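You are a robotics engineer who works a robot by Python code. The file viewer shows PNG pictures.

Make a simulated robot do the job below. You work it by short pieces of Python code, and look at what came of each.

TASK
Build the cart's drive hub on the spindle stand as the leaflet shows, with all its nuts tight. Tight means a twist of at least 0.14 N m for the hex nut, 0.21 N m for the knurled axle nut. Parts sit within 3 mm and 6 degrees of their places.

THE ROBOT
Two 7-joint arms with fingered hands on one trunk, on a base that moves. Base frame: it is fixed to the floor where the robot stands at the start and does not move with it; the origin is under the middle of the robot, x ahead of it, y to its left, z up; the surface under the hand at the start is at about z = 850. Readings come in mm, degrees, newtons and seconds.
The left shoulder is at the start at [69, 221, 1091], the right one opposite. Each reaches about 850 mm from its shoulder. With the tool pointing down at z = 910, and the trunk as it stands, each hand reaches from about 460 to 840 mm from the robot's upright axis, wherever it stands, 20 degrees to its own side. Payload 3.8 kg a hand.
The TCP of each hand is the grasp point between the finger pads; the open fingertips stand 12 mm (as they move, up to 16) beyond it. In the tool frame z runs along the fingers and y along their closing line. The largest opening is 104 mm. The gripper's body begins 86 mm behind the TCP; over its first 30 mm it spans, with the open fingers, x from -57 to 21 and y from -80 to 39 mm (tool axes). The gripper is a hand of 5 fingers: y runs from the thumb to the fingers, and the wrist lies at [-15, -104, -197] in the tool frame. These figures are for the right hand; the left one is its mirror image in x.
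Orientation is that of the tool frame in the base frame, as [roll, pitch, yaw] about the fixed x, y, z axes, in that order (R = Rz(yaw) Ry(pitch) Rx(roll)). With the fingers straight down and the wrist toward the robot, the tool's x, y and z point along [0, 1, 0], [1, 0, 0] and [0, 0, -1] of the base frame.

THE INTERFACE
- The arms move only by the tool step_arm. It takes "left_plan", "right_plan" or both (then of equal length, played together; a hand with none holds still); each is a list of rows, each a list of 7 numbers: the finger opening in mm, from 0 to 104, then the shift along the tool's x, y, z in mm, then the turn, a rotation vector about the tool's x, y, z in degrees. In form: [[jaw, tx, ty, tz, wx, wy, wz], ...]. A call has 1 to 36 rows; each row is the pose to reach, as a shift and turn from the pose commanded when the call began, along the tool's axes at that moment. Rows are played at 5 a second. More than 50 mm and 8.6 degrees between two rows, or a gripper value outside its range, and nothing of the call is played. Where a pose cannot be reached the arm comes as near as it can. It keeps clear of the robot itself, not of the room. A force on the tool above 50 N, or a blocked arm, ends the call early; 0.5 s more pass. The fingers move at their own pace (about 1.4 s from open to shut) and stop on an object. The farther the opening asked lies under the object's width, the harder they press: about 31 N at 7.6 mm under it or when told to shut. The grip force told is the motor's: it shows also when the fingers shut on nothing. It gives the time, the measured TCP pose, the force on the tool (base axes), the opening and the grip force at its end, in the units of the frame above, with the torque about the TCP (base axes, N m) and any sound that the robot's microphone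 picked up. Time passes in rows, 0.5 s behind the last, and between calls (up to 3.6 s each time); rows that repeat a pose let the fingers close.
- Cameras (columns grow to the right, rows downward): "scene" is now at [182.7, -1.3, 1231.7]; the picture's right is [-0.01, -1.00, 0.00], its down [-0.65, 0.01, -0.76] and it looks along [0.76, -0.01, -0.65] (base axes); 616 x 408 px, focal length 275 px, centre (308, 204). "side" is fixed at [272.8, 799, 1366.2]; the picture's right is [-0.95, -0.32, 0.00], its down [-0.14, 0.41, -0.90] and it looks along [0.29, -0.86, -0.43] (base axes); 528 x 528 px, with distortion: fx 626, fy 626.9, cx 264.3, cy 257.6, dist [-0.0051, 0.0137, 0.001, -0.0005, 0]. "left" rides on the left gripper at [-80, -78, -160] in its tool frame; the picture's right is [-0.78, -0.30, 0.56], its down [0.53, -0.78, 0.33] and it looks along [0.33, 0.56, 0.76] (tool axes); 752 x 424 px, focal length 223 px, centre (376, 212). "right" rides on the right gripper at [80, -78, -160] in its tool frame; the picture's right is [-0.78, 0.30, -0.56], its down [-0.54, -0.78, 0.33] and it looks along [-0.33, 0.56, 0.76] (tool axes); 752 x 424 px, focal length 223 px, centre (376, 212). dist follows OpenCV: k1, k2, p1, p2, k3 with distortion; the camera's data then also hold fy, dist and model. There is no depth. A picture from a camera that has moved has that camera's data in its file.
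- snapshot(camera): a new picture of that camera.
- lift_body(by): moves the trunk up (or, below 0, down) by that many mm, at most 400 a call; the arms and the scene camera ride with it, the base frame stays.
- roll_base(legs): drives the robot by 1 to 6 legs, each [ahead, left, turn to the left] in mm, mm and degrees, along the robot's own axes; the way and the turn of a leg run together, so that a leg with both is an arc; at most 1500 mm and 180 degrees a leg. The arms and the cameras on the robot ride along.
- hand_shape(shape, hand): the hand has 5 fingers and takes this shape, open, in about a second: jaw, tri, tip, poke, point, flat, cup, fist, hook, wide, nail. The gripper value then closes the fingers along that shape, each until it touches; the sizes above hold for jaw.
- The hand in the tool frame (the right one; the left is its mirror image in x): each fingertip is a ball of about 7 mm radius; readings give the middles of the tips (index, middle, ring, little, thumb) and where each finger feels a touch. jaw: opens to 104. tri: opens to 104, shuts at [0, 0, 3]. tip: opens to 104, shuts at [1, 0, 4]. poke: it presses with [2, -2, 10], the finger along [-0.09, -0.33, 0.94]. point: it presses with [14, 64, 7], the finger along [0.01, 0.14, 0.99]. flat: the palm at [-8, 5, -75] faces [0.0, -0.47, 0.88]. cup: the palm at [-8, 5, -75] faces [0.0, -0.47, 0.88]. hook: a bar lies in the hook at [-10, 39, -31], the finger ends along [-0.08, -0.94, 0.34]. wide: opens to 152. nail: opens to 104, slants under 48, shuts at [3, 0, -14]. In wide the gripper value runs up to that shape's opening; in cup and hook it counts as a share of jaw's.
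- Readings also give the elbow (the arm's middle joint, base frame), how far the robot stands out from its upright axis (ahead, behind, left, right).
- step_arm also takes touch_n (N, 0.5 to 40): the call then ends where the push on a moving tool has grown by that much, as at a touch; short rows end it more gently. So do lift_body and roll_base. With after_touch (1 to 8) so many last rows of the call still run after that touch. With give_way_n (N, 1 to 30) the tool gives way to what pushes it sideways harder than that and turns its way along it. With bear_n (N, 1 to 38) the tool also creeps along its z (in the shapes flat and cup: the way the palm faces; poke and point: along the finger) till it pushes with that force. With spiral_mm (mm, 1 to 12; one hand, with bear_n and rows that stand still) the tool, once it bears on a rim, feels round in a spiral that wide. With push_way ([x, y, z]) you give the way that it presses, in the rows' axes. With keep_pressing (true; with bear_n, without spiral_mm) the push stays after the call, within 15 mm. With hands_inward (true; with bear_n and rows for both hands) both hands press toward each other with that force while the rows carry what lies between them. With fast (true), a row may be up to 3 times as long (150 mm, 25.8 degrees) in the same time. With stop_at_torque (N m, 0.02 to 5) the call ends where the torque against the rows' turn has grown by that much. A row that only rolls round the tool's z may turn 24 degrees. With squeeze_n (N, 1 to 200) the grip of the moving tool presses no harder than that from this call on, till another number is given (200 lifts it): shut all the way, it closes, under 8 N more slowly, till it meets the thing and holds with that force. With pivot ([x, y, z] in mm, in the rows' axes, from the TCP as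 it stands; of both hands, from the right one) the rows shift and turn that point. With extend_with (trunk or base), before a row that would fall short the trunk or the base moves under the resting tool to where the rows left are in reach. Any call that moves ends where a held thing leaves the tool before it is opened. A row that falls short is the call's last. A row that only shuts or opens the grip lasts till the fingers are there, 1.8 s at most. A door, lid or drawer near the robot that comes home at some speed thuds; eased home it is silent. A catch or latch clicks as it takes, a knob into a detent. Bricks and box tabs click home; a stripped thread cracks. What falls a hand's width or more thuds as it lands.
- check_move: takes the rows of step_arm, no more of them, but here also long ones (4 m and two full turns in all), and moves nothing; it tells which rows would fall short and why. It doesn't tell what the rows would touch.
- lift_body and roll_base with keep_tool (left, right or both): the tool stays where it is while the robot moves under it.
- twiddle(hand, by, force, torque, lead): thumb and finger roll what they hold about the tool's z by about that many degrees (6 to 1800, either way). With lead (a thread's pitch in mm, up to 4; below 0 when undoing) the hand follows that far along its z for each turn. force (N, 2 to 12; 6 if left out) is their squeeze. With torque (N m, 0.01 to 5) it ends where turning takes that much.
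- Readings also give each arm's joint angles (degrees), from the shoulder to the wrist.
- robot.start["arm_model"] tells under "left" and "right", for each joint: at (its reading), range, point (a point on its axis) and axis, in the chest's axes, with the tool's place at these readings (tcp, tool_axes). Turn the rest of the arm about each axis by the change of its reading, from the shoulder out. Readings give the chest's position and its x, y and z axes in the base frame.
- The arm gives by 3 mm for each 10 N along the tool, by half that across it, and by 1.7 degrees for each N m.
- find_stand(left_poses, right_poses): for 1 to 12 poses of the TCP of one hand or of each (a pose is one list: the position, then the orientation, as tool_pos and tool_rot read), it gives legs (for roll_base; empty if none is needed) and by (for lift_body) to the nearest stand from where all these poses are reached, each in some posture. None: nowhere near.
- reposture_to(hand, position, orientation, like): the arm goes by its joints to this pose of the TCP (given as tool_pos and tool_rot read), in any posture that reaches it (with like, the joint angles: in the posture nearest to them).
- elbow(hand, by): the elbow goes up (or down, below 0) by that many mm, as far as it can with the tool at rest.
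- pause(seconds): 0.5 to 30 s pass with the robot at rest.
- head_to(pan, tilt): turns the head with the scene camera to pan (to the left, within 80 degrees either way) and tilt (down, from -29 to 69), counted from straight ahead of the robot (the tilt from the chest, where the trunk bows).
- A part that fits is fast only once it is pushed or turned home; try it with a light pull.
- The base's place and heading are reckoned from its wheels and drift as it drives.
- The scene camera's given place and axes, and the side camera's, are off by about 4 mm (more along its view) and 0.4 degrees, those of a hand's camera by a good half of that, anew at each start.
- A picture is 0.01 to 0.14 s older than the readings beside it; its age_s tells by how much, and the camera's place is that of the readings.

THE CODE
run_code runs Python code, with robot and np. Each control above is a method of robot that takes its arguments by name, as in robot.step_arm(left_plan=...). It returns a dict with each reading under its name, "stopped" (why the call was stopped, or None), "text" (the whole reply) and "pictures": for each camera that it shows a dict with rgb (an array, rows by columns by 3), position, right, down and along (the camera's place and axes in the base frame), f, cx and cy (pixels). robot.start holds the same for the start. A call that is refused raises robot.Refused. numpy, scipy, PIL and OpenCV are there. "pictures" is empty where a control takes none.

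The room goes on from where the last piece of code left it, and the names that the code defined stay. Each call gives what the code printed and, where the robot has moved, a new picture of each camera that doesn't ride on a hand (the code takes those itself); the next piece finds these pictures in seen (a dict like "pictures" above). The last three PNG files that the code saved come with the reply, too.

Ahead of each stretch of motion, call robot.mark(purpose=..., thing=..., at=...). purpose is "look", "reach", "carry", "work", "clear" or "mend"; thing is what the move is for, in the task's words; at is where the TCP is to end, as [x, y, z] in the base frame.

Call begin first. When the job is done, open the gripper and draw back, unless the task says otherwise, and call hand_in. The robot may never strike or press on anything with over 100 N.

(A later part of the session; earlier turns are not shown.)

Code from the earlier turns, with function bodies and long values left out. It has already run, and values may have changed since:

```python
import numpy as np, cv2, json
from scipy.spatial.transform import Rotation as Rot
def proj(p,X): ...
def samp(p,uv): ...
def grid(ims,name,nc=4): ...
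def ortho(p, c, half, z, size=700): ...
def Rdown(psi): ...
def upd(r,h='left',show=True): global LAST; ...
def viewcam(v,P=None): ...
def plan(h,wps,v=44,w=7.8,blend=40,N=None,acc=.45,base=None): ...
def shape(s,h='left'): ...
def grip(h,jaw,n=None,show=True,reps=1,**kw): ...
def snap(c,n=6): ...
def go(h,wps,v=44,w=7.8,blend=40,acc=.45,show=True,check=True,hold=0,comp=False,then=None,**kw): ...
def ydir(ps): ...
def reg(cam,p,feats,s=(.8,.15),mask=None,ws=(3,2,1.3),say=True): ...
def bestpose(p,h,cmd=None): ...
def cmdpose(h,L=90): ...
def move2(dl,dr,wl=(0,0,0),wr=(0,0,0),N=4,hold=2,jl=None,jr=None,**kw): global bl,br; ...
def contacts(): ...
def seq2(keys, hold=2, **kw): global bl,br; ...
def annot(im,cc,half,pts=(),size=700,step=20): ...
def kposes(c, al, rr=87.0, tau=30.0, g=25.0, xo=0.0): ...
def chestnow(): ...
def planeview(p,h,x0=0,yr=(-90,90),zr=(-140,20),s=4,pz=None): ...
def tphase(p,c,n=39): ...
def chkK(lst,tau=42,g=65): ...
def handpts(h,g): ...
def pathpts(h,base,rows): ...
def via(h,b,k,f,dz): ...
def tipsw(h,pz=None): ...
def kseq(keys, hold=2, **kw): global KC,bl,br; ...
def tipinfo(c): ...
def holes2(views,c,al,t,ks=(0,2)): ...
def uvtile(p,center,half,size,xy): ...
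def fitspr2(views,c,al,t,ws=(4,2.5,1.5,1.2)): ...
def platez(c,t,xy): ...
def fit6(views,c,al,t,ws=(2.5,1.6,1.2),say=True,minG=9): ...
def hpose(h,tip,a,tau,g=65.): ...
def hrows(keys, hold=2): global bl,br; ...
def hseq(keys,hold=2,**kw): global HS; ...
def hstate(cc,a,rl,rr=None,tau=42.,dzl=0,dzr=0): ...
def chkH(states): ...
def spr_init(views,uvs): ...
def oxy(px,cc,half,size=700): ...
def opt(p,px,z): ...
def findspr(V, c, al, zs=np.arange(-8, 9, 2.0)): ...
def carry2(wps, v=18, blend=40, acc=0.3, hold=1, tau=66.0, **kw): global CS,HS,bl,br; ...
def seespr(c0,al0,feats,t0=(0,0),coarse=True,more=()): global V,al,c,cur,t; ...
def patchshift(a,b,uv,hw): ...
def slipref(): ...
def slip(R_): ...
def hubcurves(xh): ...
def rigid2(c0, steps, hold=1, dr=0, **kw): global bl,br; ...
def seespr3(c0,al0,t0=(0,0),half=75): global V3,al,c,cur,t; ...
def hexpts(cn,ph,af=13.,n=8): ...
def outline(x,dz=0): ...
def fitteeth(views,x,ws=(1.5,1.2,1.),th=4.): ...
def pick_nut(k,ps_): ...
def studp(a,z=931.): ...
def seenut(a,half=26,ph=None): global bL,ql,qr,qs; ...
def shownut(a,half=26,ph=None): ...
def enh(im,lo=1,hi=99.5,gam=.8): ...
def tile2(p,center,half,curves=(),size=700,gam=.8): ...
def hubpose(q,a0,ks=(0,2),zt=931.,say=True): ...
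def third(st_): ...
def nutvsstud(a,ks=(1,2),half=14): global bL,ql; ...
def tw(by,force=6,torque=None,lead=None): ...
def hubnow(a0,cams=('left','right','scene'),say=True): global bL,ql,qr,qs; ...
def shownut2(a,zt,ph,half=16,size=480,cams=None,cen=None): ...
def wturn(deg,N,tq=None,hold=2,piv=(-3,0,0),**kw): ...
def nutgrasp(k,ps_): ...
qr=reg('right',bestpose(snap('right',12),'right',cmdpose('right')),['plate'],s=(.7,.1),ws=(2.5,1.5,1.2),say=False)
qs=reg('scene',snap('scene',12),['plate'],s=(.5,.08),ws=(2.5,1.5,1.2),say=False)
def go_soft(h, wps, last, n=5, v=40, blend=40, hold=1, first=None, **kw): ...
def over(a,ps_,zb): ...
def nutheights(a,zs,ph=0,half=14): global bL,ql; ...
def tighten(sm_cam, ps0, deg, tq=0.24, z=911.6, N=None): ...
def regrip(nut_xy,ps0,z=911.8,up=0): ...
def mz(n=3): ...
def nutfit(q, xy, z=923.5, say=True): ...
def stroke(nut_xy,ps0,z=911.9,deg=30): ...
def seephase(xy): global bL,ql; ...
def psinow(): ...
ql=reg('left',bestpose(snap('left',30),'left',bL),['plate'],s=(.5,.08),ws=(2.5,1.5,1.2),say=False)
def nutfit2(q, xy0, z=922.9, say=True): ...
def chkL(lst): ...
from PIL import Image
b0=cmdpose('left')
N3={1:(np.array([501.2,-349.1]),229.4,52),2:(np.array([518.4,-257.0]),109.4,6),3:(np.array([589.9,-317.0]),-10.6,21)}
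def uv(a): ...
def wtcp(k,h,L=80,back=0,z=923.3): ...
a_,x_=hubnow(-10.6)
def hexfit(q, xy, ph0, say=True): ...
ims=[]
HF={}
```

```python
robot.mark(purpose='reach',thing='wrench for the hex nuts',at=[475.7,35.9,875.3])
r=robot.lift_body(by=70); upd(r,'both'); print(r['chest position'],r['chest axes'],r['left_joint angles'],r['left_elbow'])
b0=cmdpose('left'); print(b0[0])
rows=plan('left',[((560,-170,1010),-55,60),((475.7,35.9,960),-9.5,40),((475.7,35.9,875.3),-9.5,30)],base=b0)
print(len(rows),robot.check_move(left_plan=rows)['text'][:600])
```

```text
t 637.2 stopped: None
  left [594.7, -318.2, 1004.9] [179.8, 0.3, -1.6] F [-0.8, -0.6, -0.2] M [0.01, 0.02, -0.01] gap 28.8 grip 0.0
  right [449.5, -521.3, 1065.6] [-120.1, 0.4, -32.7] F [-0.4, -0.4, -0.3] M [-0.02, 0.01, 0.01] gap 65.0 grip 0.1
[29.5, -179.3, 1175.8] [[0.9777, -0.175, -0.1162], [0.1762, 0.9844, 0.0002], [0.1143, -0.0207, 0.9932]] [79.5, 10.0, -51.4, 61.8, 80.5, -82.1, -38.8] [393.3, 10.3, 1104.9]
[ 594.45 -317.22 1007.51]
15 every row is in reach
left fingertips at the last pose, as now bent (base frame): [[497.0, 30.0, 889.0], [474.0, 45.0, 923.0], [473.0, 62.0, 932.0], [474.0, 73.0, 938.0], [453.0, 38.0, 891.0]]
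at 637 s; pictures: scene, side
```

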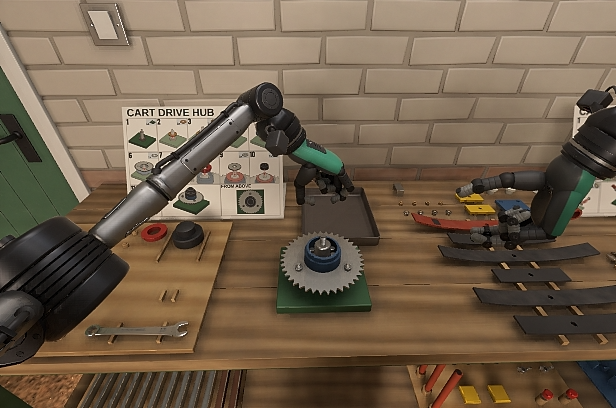

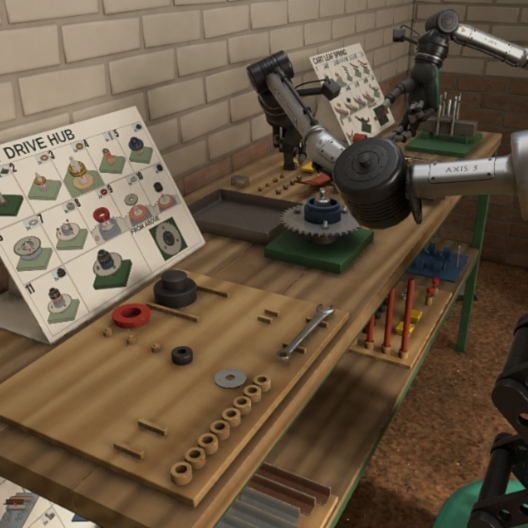

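```python
shape('tri')
r=go('left',[((560,-170,1010),-55,70),((475.7,35.9,965),-9.5,40),((475.7,35.9,905),-9.5,30)],hold=1)
print(r['left_fingertips'],r['left_joint angles'])
bL=cmdpose('left'); b0=bL; print(bL[0])
pl=bestpose(snap('left',14),'left',bL); ql=reg('left',pl,['cp_t','rd_o','rd_i'],s=(.5,.08),ws=(2.5,1.5,1.2))
Image.fromarray(ql['rgb']).resize((1504,848),Image.LANCZOS).save('b.png')
grid([enh(ortho(ql,(462.5,-43),25,874,750)),enh(ortho(ql,(472,15),80,873.3,750))],'a.png',2)
for k,h in [(3,66),(3,75),(2,51),(2,111),(1,157)]:
    L=80
    t=chkL([((520,-100,990),h/2-50),(wtcp(k,h,L,20,960),h-90),(wtcp(k,h,L,20),h-90),(wtcp(k,h,L,0),h-90),(wtcp(k,h-15,L,0),h-105)])
    print(k,h,L,wtcp(k,h,L),t[:420].replace('\n',' | '))
```

```text
t 638.1 stopped: None
  left [594.2, -317.7, 1008.5] [179.8, 0.2, -1.6] F [-0.4, 0.1, -0.1] M [0.0, -0.02, -0.01] gap 91.9 grip 0.1
[[-8.1, 58.1, 2.7], [9.1, 53.2, 4.6], [25.5, -6.7, -56.2], [35.8, -7.3, -62.1], [-0.4, -58.3, 2.5]]
  meas-cmd [-0.33 -0.45  1.04]
t 641.9 stopped: None
  left [475.7, 36.1, 905.5] [179.9, 0.1, 80.4] F [-0.1, -1.0, -0.4] M [-0.01, 0.05, -0.01] gap 29.5 grip 0.0
[[-9.1, 21.8, 3.9], [9.1, 21.3, 3.8], [25.3, -7.1, -54.5], [36.5, -8.1, -61.3], [0.3, -22.9, 3.1]] [29.3, 95.0, -38.6, 138.4, 47.8, -53.9, 62.3]
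[475.4   35.87 905.48]
 reg left [ 0.21 -0.04  0.03  0.    0.03  0.02] 71 0.17 [475.63  34.93 904.93]
3 66 80 [ 622.44 -243.92  923.3 ] every row is in reach
3 75 80 [ 610.61 -239.73  923.3 ] every row is in reach
2 51 80 [ 568.75 -194.83  923.3 ] every row is in reach
2 111 80 [ 489.73 -182.31  923.3 ] every row is in reach
1 157 80 [ 427.56 -317.84  923.3 ] every row is in reach
at 642 s; pictures: scene, side, b.png, a.png
```

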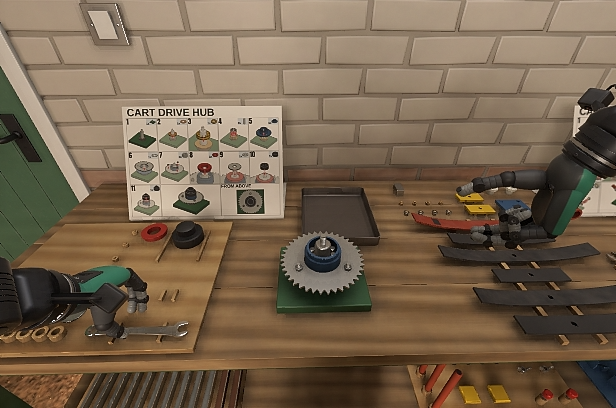

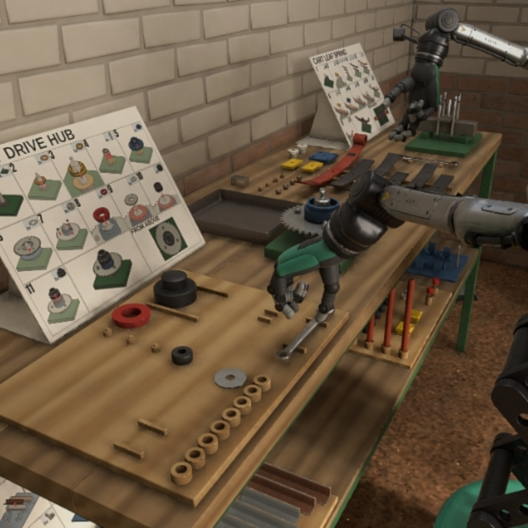

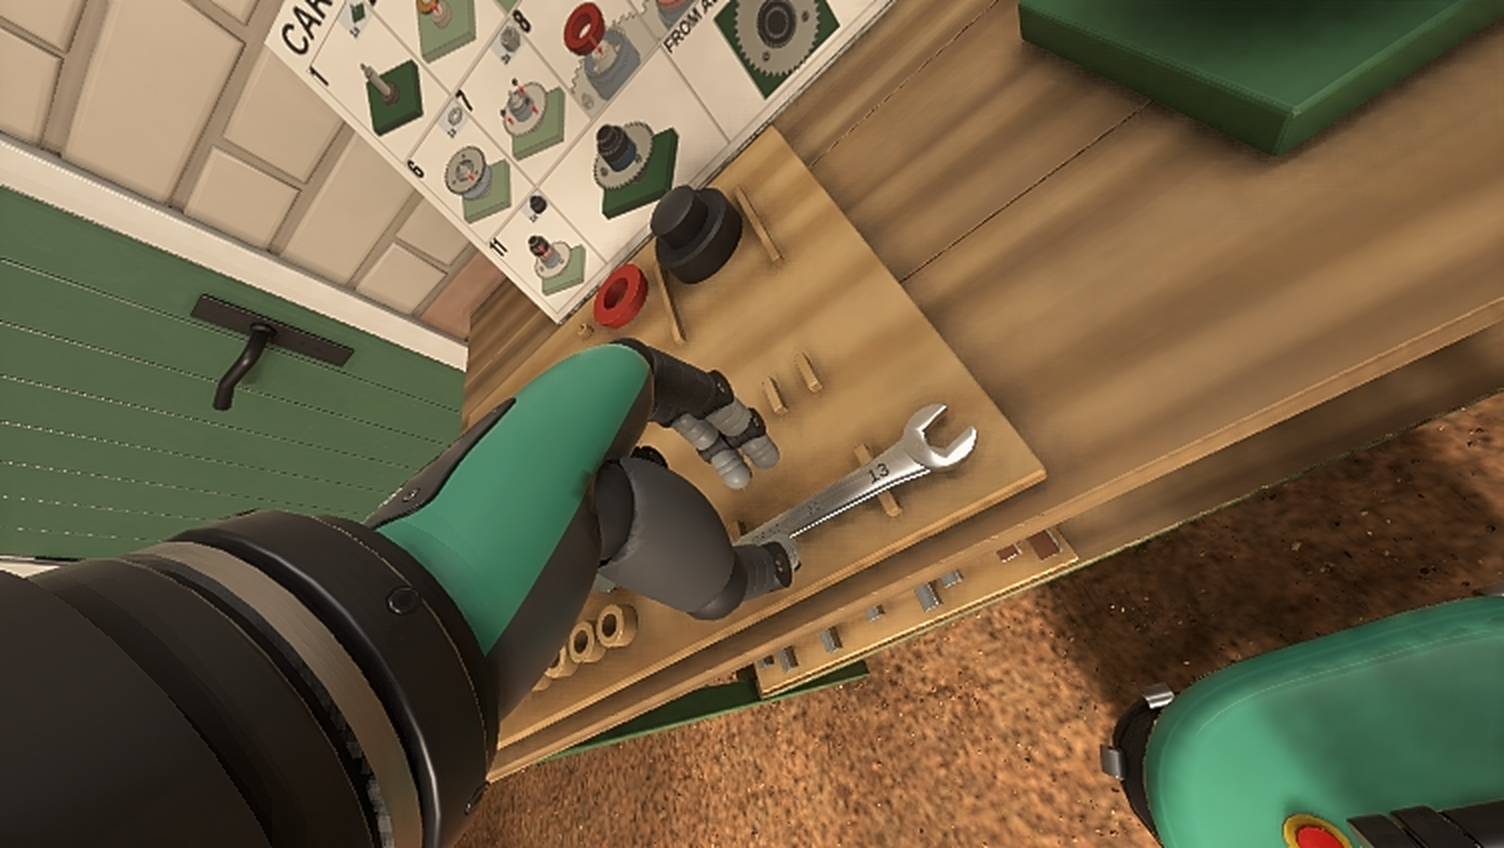

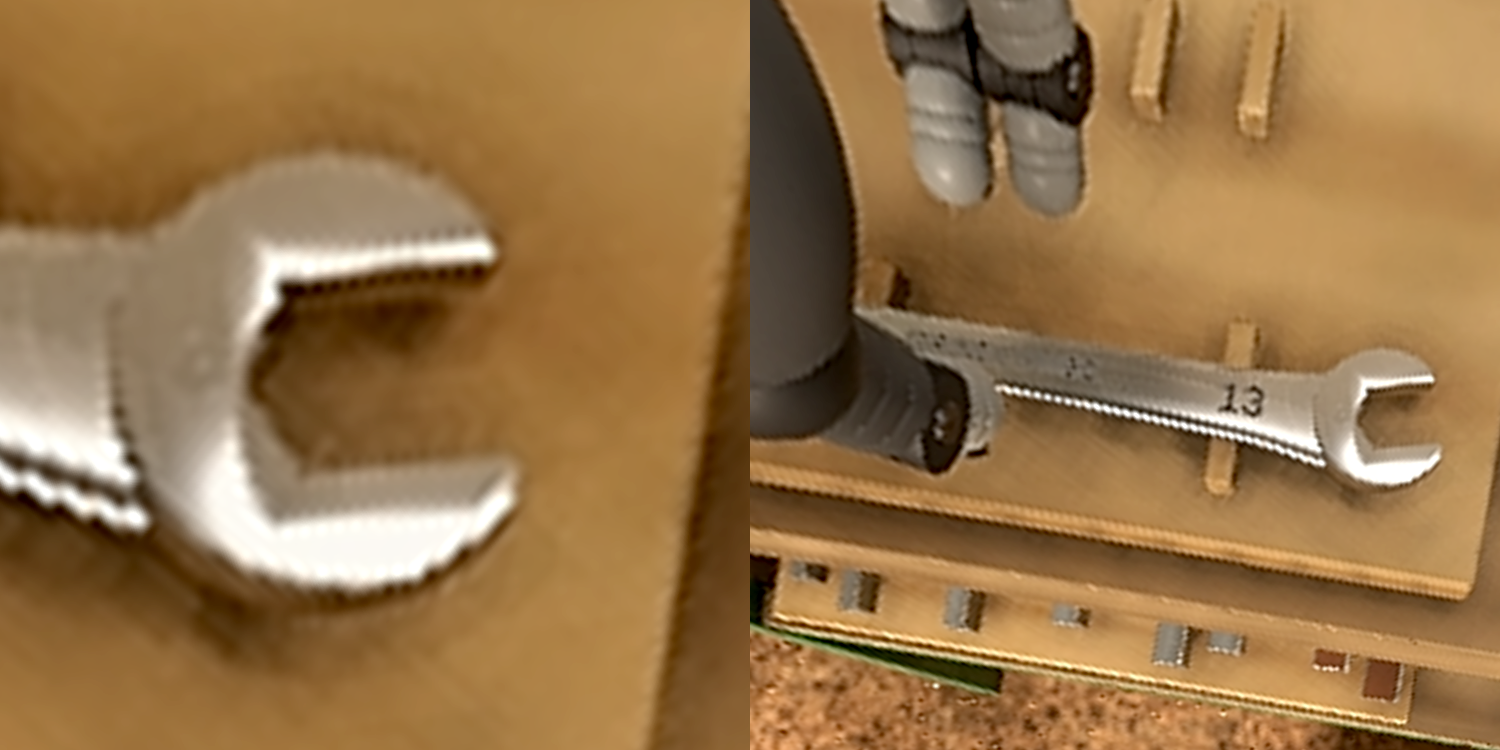

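```python
QW0=ql
r=go('left',[((475.7,35.9,875.2),-9.5,26)],v=12,hold=1,touch_n=4)
r=grip('left',0,35)
bL=cmdpose('left'); print(bL[0]); 
pl=bestpose(snap('left',14),'left',bL); ql=reg('left',pl,['cp_t','rd_o','rd_i'],s=(.5,.08),ws=(2.5,1.5,1.2)); QW1=ql
grid([enh(ortho(ql,(462.5,-43),25,874,750)),enh(ortho(ql,(472,15),80,873.3,750))],'a.png',2)
```

```text
meas-cmd [0.3  0.23 0.02]
t 643.7 stopped: None
  left [476.2, 34.5, 875.8] [179.9, 0.0, 80.4] F [-0.3, -0.3, 0.2] M [-0.01, 0.02, 0.01] gap 28.4 grip 0.0
t 645.0 stopped: None
  left [476.4, 34.4, 876.3] [179.9, 0.0, 80.4] F [0.7, 0.0, 1.4] M [0.01, -0.05, 0.02] gap 10.6 grip 21.9
  tips [[-9.1, 8.1, 5.0], [7.4, 10.5, 4.2], [25.3, -7.1, -54.5], [36.8, -7.7, -62.0], [-0.4, -17.7, 2.9]] ['left_touch: [[-9.1, 1.9, 3.8], -, -, -, [-0.6, -12.0, 3.0]]']
[475.6   36.05 875.06]
 reg left [ 0.07  0.16  0.13 -0.04  0.01  0.01] 76 0.18 [475.95  35.04 875.21]
at 645 s; pictures: scene, side, a.png
```

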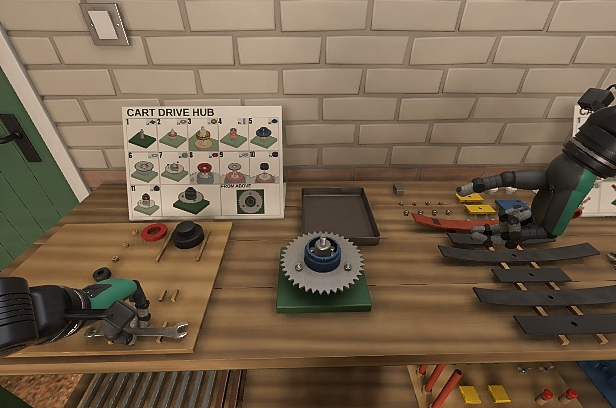

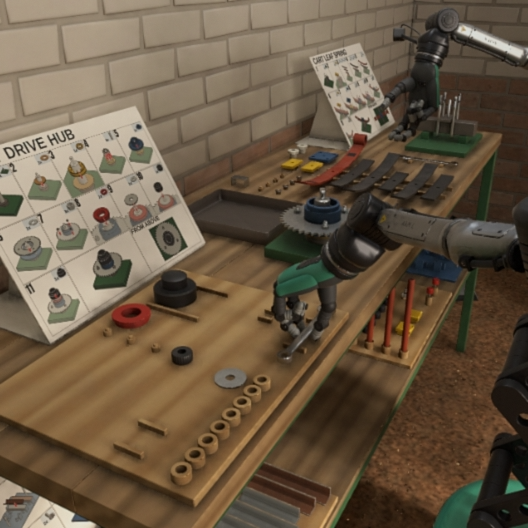

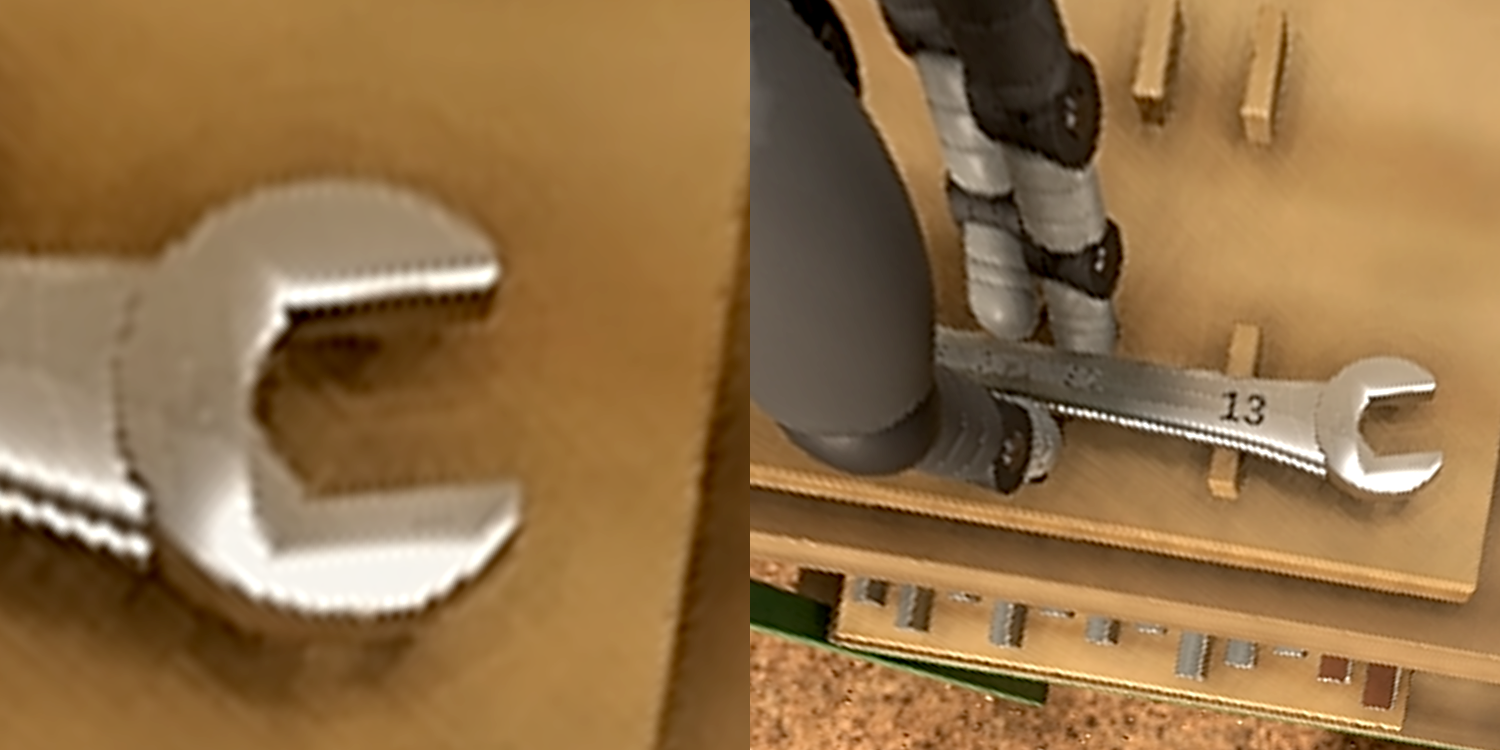

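```python
r=robot.pause(seconds=.5); upd(r); print(r['left_fingertips'],r['left_touch'],r['left_mean force'])
sv=viewcam(dict(name='x',cam='side',p=snap('side',10),old=True)); qs=snap('scene',10)
grid([tile2(sv,(475,35,875),45,(),750),tile2(qs,(475,35,875),45,(),750)],'a.png',2)
```

```text
t 645.5 stopped: None
  left [476.2, 34.4, 875.9] [179.9, 0.0, 80.4] F [-0.6, 0.9, -0.2] M [0.05, 0.0, -0.01] gap 7.2 grip 31.4
[[-6.5, 8.8, 3.7], [9.3, 8.5, 3.0], [24.8, -7.1, -59.3], [36.1, -7.3, -64.9], [-0.3, -14.6, 2.1]] [[-5.8, 5.8, 3.4], [7.5, 3.9, 3.8], None, None, [-0.2, -8.7, 2.6]] [0.04, -0.22, 0.35]
at 646 s; pictures: scene, side, a.png
```

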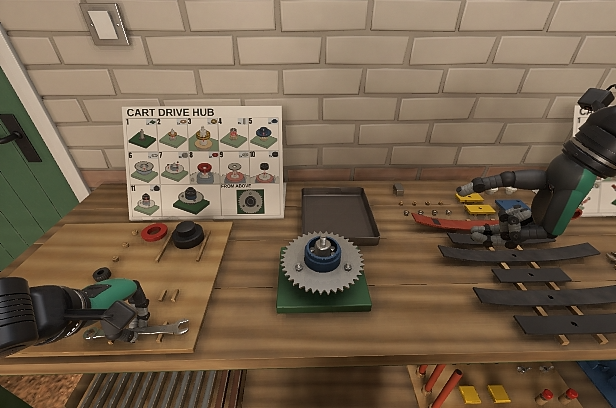

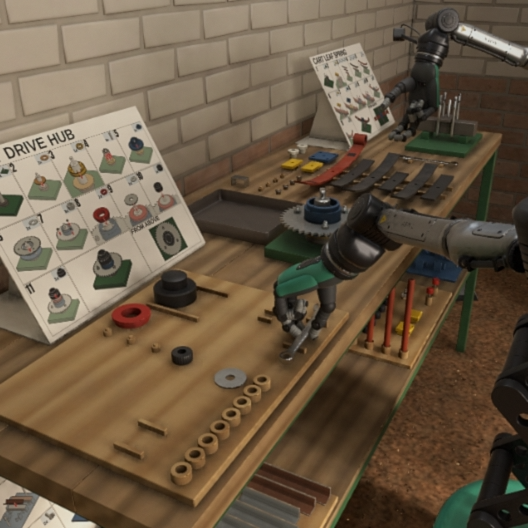

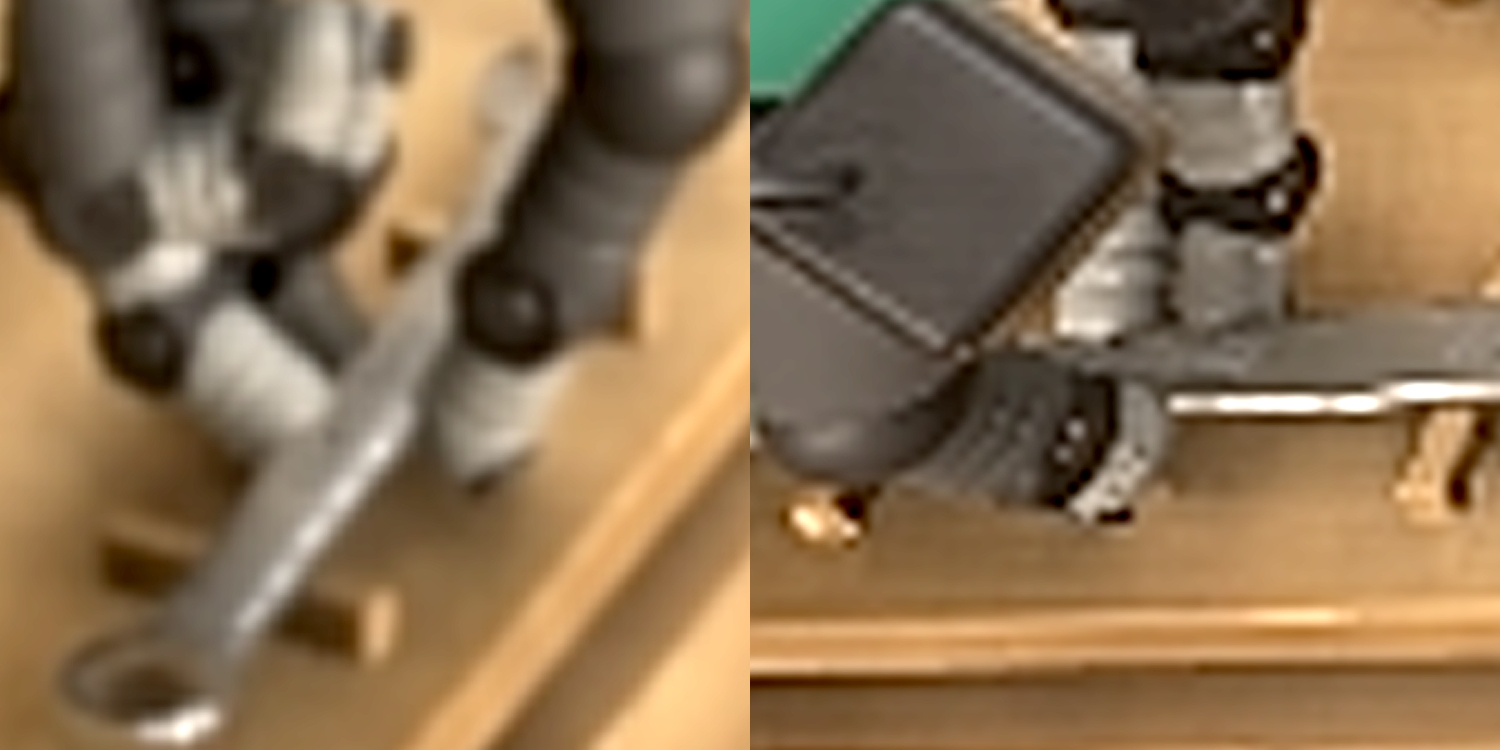

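```python
bL=cmdpose('left'); print(bL[0]); 
pl=bestpose(snap('left',14),'left',bL); ql=reg('left',pl,['cp_t','rd_o','rd_i'],s=(.5,.08),ws=(2.5,1.5,1.2)); QW2=ql
grid([enh(ortho(ql,(470,-43),25,874,750)),enh(ortho(ql,(472,15),80,873.3,750))],'a.png',2)
Image.fromarray(ql['rgb']).resize((1504,848),Image.LANCZOS).save('b.png')
grid([tile2(sv,(470,-43,872),30,(),750),tile2(sv,(482,106,872),30,(),750)],'c.png',2)
```

```text
[475.69  35.98 875.11]
 reg left [-0.    0.29  0.13 -0.05  0.   -0.01] 79 0.19 [475.73  35.22 874.92]
at 646 s; pictures: scene, side, a.png, b.png, c.png
```

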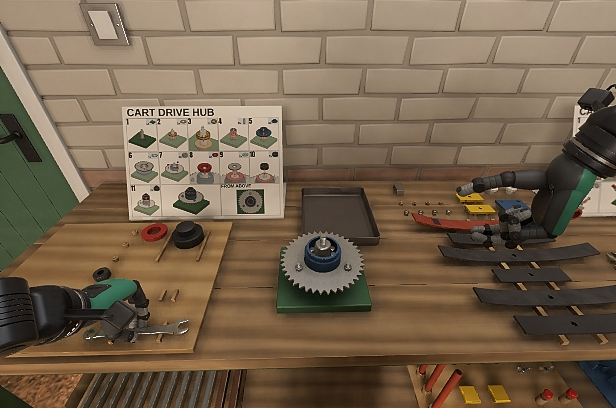

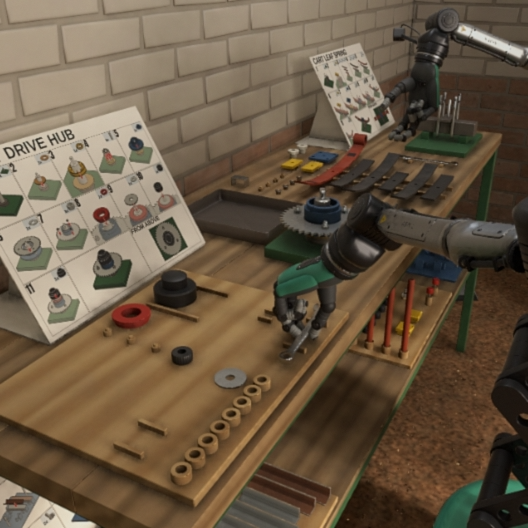

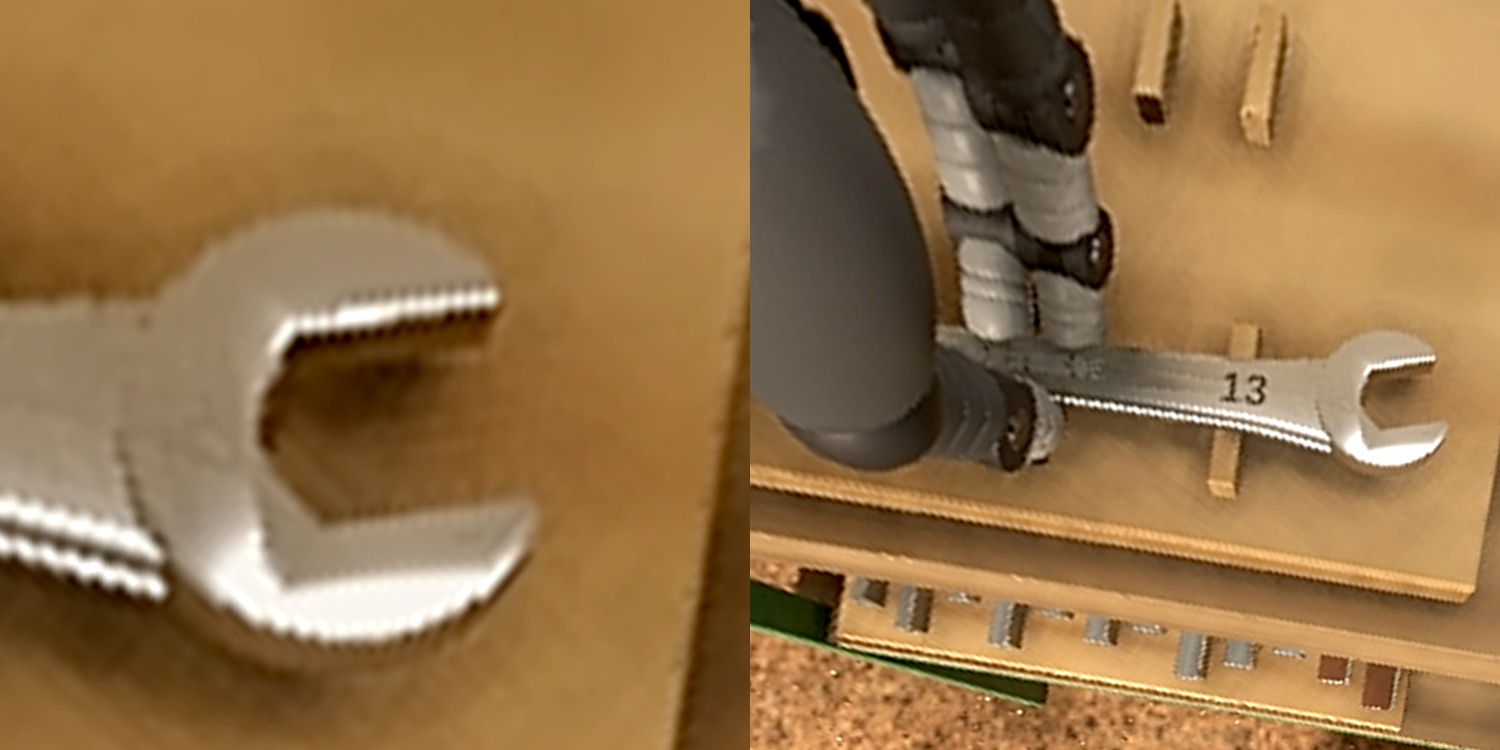

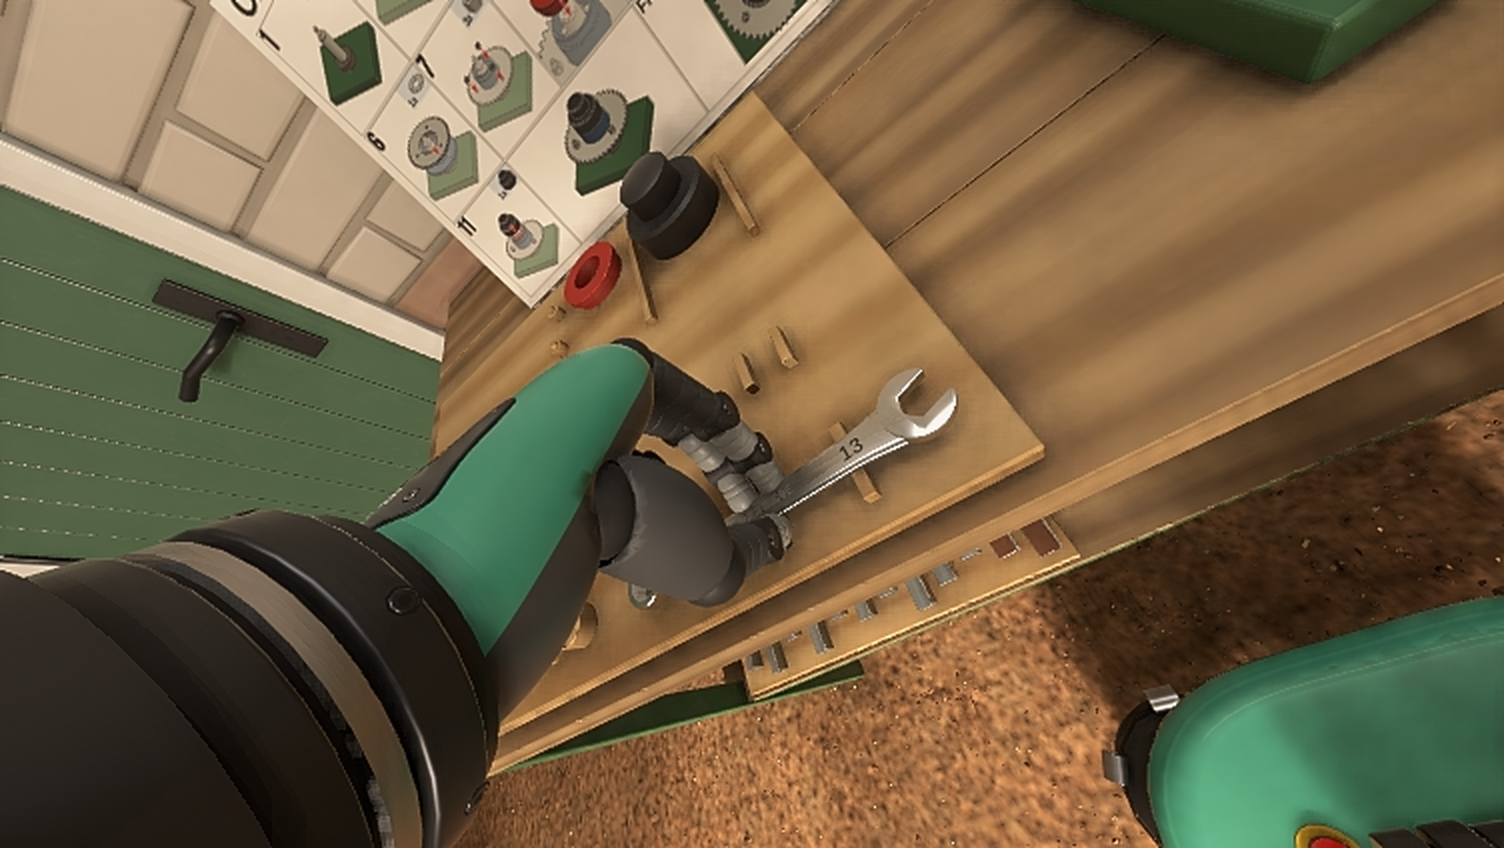

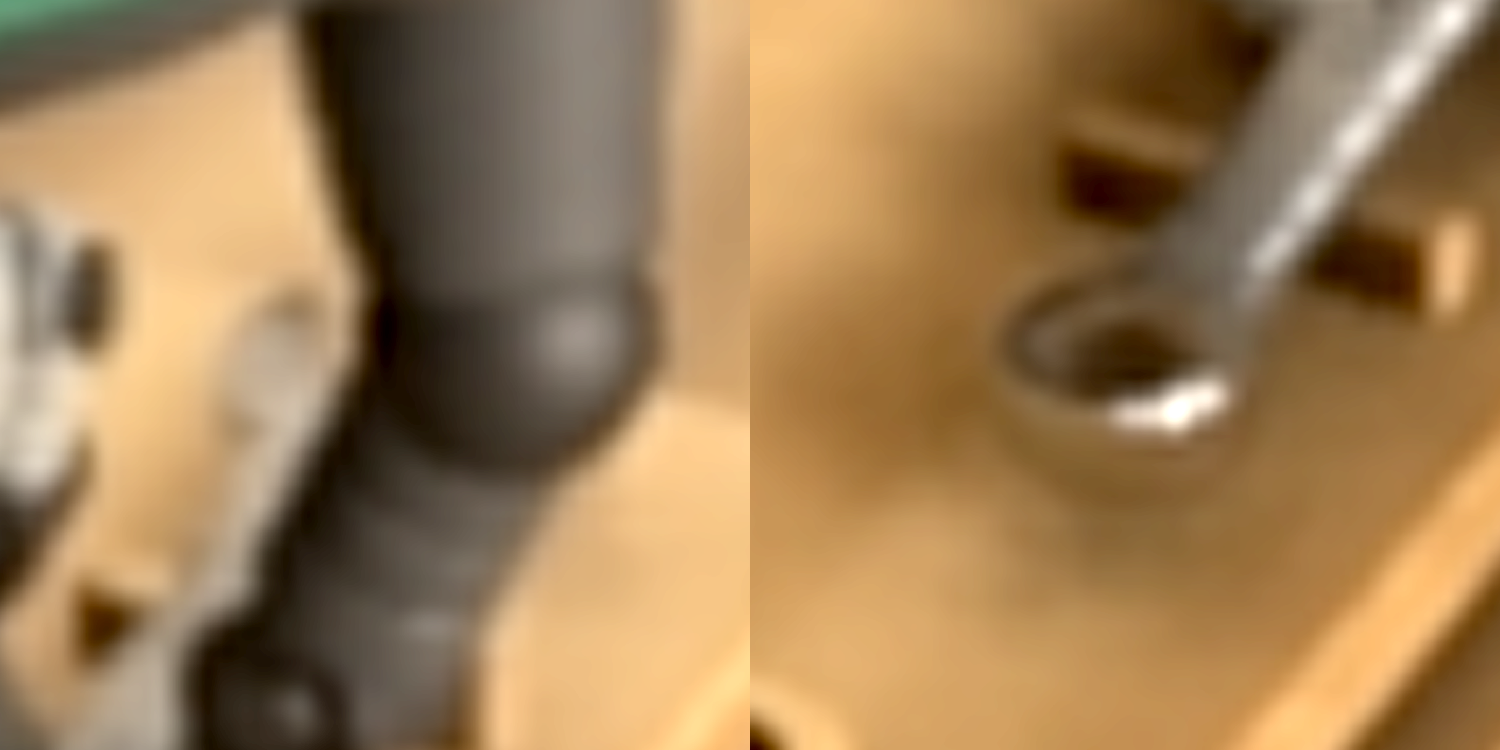

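```python
WT=np.array([-78.2,4.7]); WJ=288.2
def wpose(xy,j,back=0,z=926.,side=0):
    ps=(j-WJ+180)%360-180; c=np.array(xy)-back*uv(j)+side*uv(j+90)
    return np.r_[c-WT[0]*uv(ps+90)-WT[1]*uv(ps),z],ps
hv,ps=wpose((589.6,-317.3),265,23,931); print(hv,ps)
robot.mark(purpose='carry',thing='wrench to the third hex nut',at=[float(v) for v in hv])
r=go_soft('left',[((475.7,36,915),-9.5,0),((510,-20,962),-12,0),((600,-185,962),ps,0),(hv+[0,3,14],ps,0)],(hv,ps,0),n=3,v=36,blend=30)
print(r['left_fingertips'],r['left_touch'])
a_,x_=hubnow(-10.6); print(bL[0],ql['tool'][0])
grid([enh(ortho(ql,(591,-305),32,922.9,750)),enh(ortho(ql,(591,-305),32,ql['tool'][0][2]-1.0,750))],'a.png',2)
Image.fromarray(ql['rgb']).resize((1504,848),Image.LANCZOS).save('b.png')
```

```text
[ 618.09 -220.66  931.  ] -23.19999999999999
t 649.0 stopped: None
  left [616.7, -220.1, 931.6] [179.8, -0.3, 66.7] F [0.2, 0.5, -0.6] M [0.03, -0.04, -0.01] gap 6.5 grip 31.2
[[-5.5, 8.8, 4.3], [9.3, 8.5, 3.0], [25.5, -4.9, -65.4], [36.8, -5.0, -70.1], [1.2, -14.2, 1.7]] [[-4.1, 5.0, 3.3], [8.6, 3.6, 2.8], None, None, [1.8, -8.9, 1.8]]
teeth [ 536.31 -306.73  917.22    0.03    0.18  -38.29] 1852 0.2
[ 618.12 -220.73  931.02] [ 617.86 -221.02  931.  ]
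at 649 s; pictures: scene, side, a.png, b.png
```

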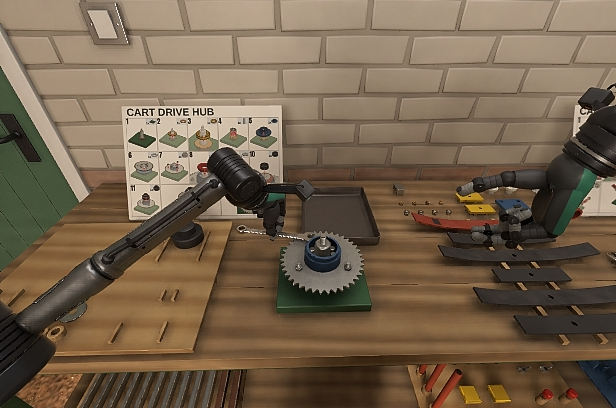

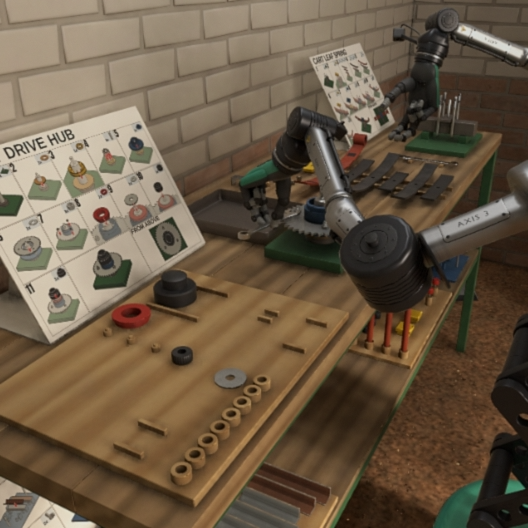

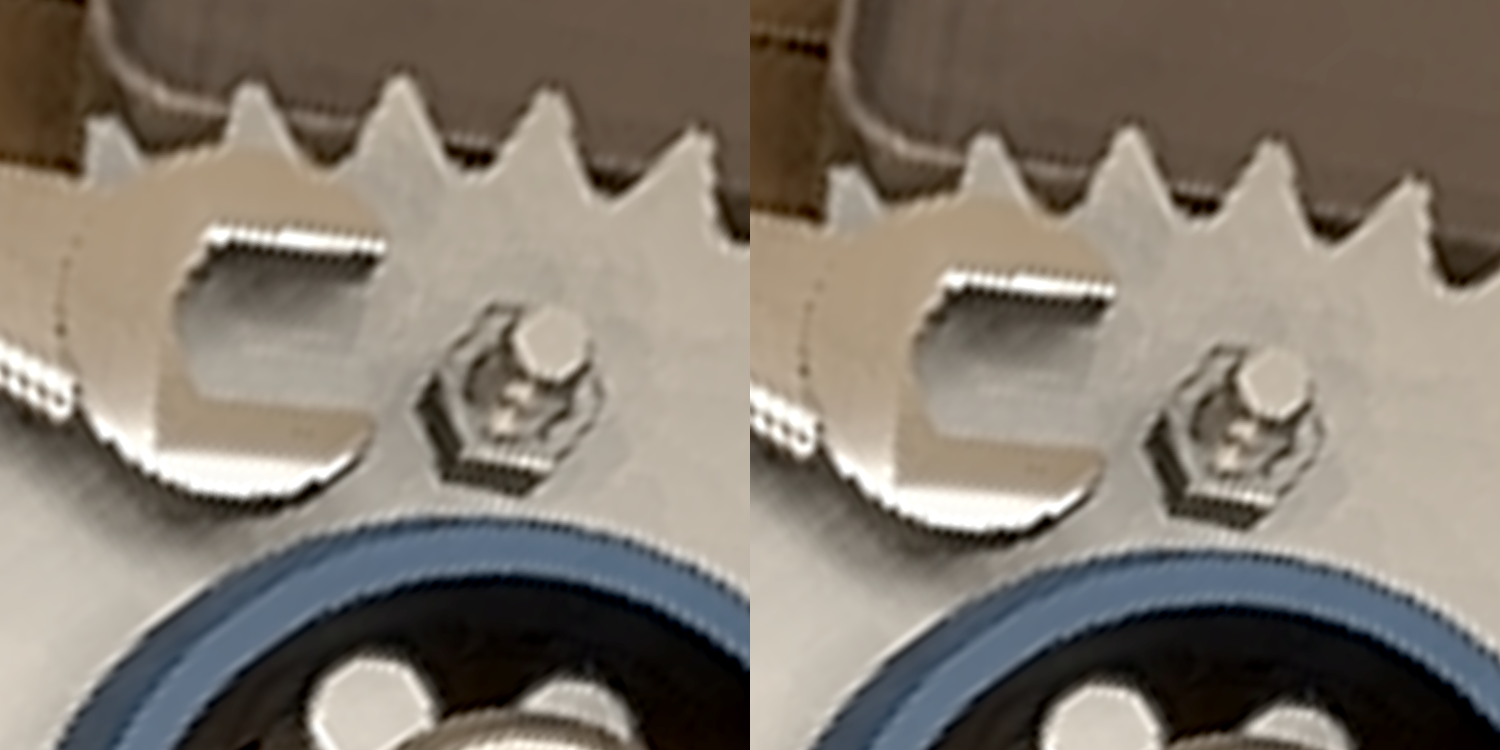

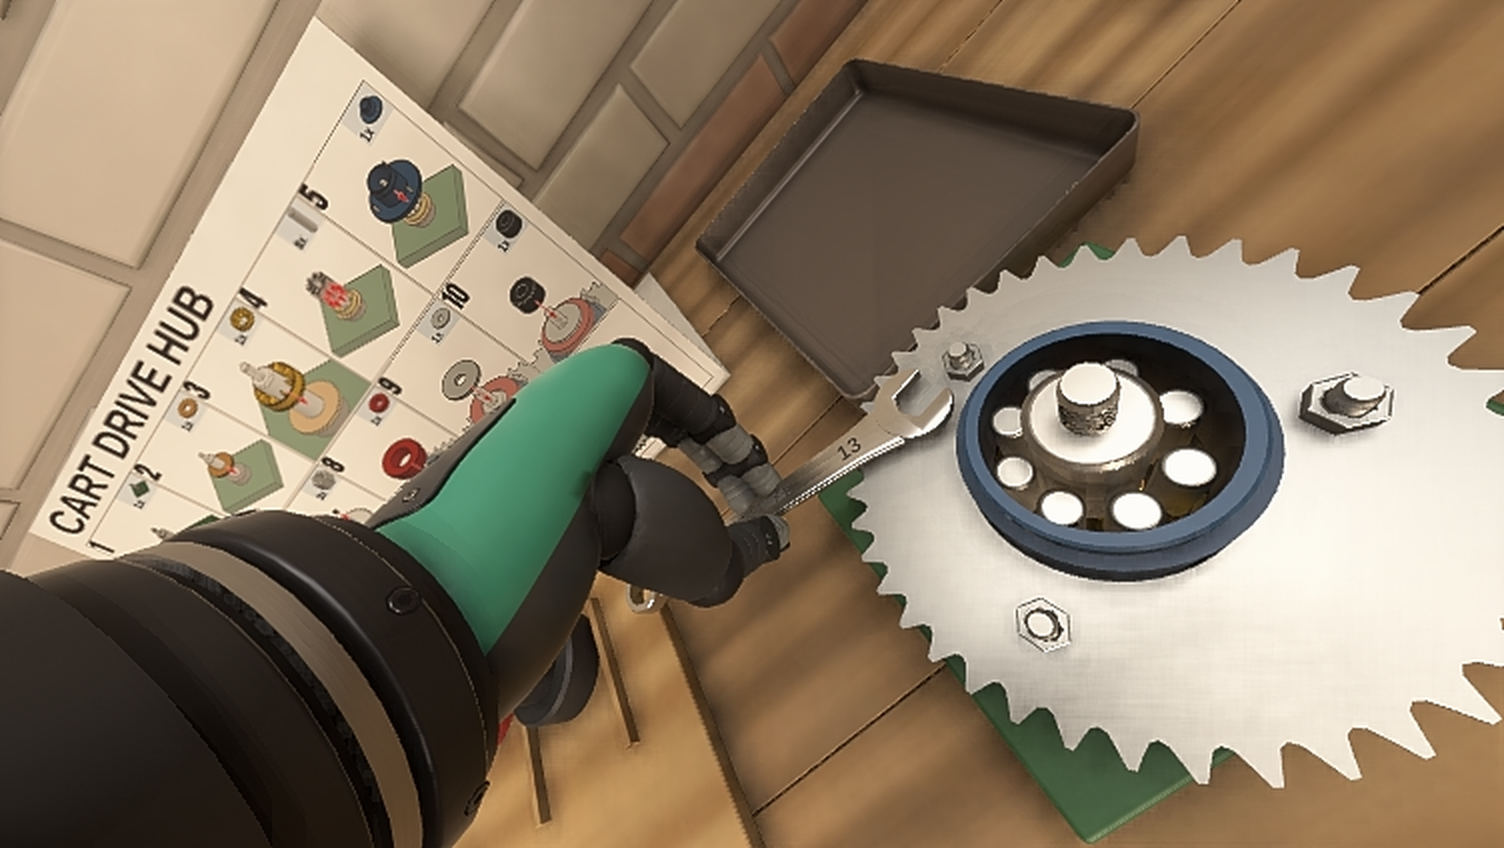

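```python
def fm(n=2,nut=None):
    M=[];F=[]
    for i in range(n): q=robot.pause(seconds=.5); upd(q,show=False); M.append(q['left_moment']); F.append(q['left_mean force'])
    return np.mean(F,0),np.mean(M,0)
def rd(n=12):
    # readings that come with still pictures (no time for the robot)
    M=[];F=[]
    for i in range(n):
        q=robot.snapshot(camera='side')
        if 'left_moment' in q: M.append(q['left_moment']); F.append(q['left_force'])
    return np.array(F),np.array(M)
F_,M_=rd(6); print(F_,M_)
# the jaw in the tool frame, as now seen
tp,tR=ql['tool']; psn=np.degrees(np.arctan2(tR[1,1],tR[0,1])); c_=np.array([591.6,-296.9])-2.2*uv(265.5)
WT=np.array([(c_-tp[:2])@uv(psn+90),(c_-tp[:2])@uv(psn)]); WJ=265.5-psn; print(WT,WJ,psn)
n3=np.array([590.2,-317.4])+(bL[0]-tp)[:2]; print(n3)
p1,ps=wpose(n3,264,20,925.6); p2,_=wpose(n3,264,8,925.6); p3,_=wpose(n3,264,0.8,925.6); print(p1,p3,ps)
robot.mark(purpose='work',thing='wrench onto the third hex nut',at=[float(v) for v in p3])
r=go('left',[(p1,ps,0),(p3,ps,0)],v=3,blend=2,hold=2,touch_n=3)
print(r['left_fingertips'],r['left_touch'],r.get('left_mean force'))
a_,x_=hubnow(-10.6); print(a_,bL[0],ql['tool'][0])
grid([enh(ortho(ql,(591,-310),32,922.9,750)),tile2(qr,(590,-315,922),32,(),750)],'a.png',2)
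```

```text
[] []
[-78.     5.12] 288.75632641172797 -23.256326411727947
[ 590.45 -317.11]
[ 620.55 -224.24  925.6 ] [ 618.55 -243.34  925.6 ] -24.75632641172797
  meas-cmd [-1.42  0.63  0.58]
t 650.9 stopped: stopped in row 7 (left hand): the force on the tool changed by as much as was asked; the commanded pose now lies on the row's line, as far along as the tool got
  left [621.5, -227.9, 927.1] [180.0, -0.3, 65.5] F [-0.4, 0.5, -0.2] M [0.02, 0.02, -0.04] gap 5.3 grip 31.2
  >> stopped in row 7 (left hand): the force on the tool changed by as much as was asked; the commanded pose now lies on the row's line, as far along as the tool got
[[-5.3, 7.6, 4.2], [8.0, 8.3, 4.1], [25.5, -4.9, -65.4], [36.8, -5.0, -70.1], [2.6, -14.3, 2.2]] [[-5.0, 3.7, 2.1], [8.2, 3.8, 3.0], None, None, [2.5, -8.7, 1.9]] None
teeth [ 536.35 -306.63  917.26   -0.07    0.32  -38.44] 1945 0.2
-10.74335226943776 [ 620.   -228.48  925.78] [ 620.84 -228.76  926.01]
at 651 s; pictures: scene, side, a.png
```

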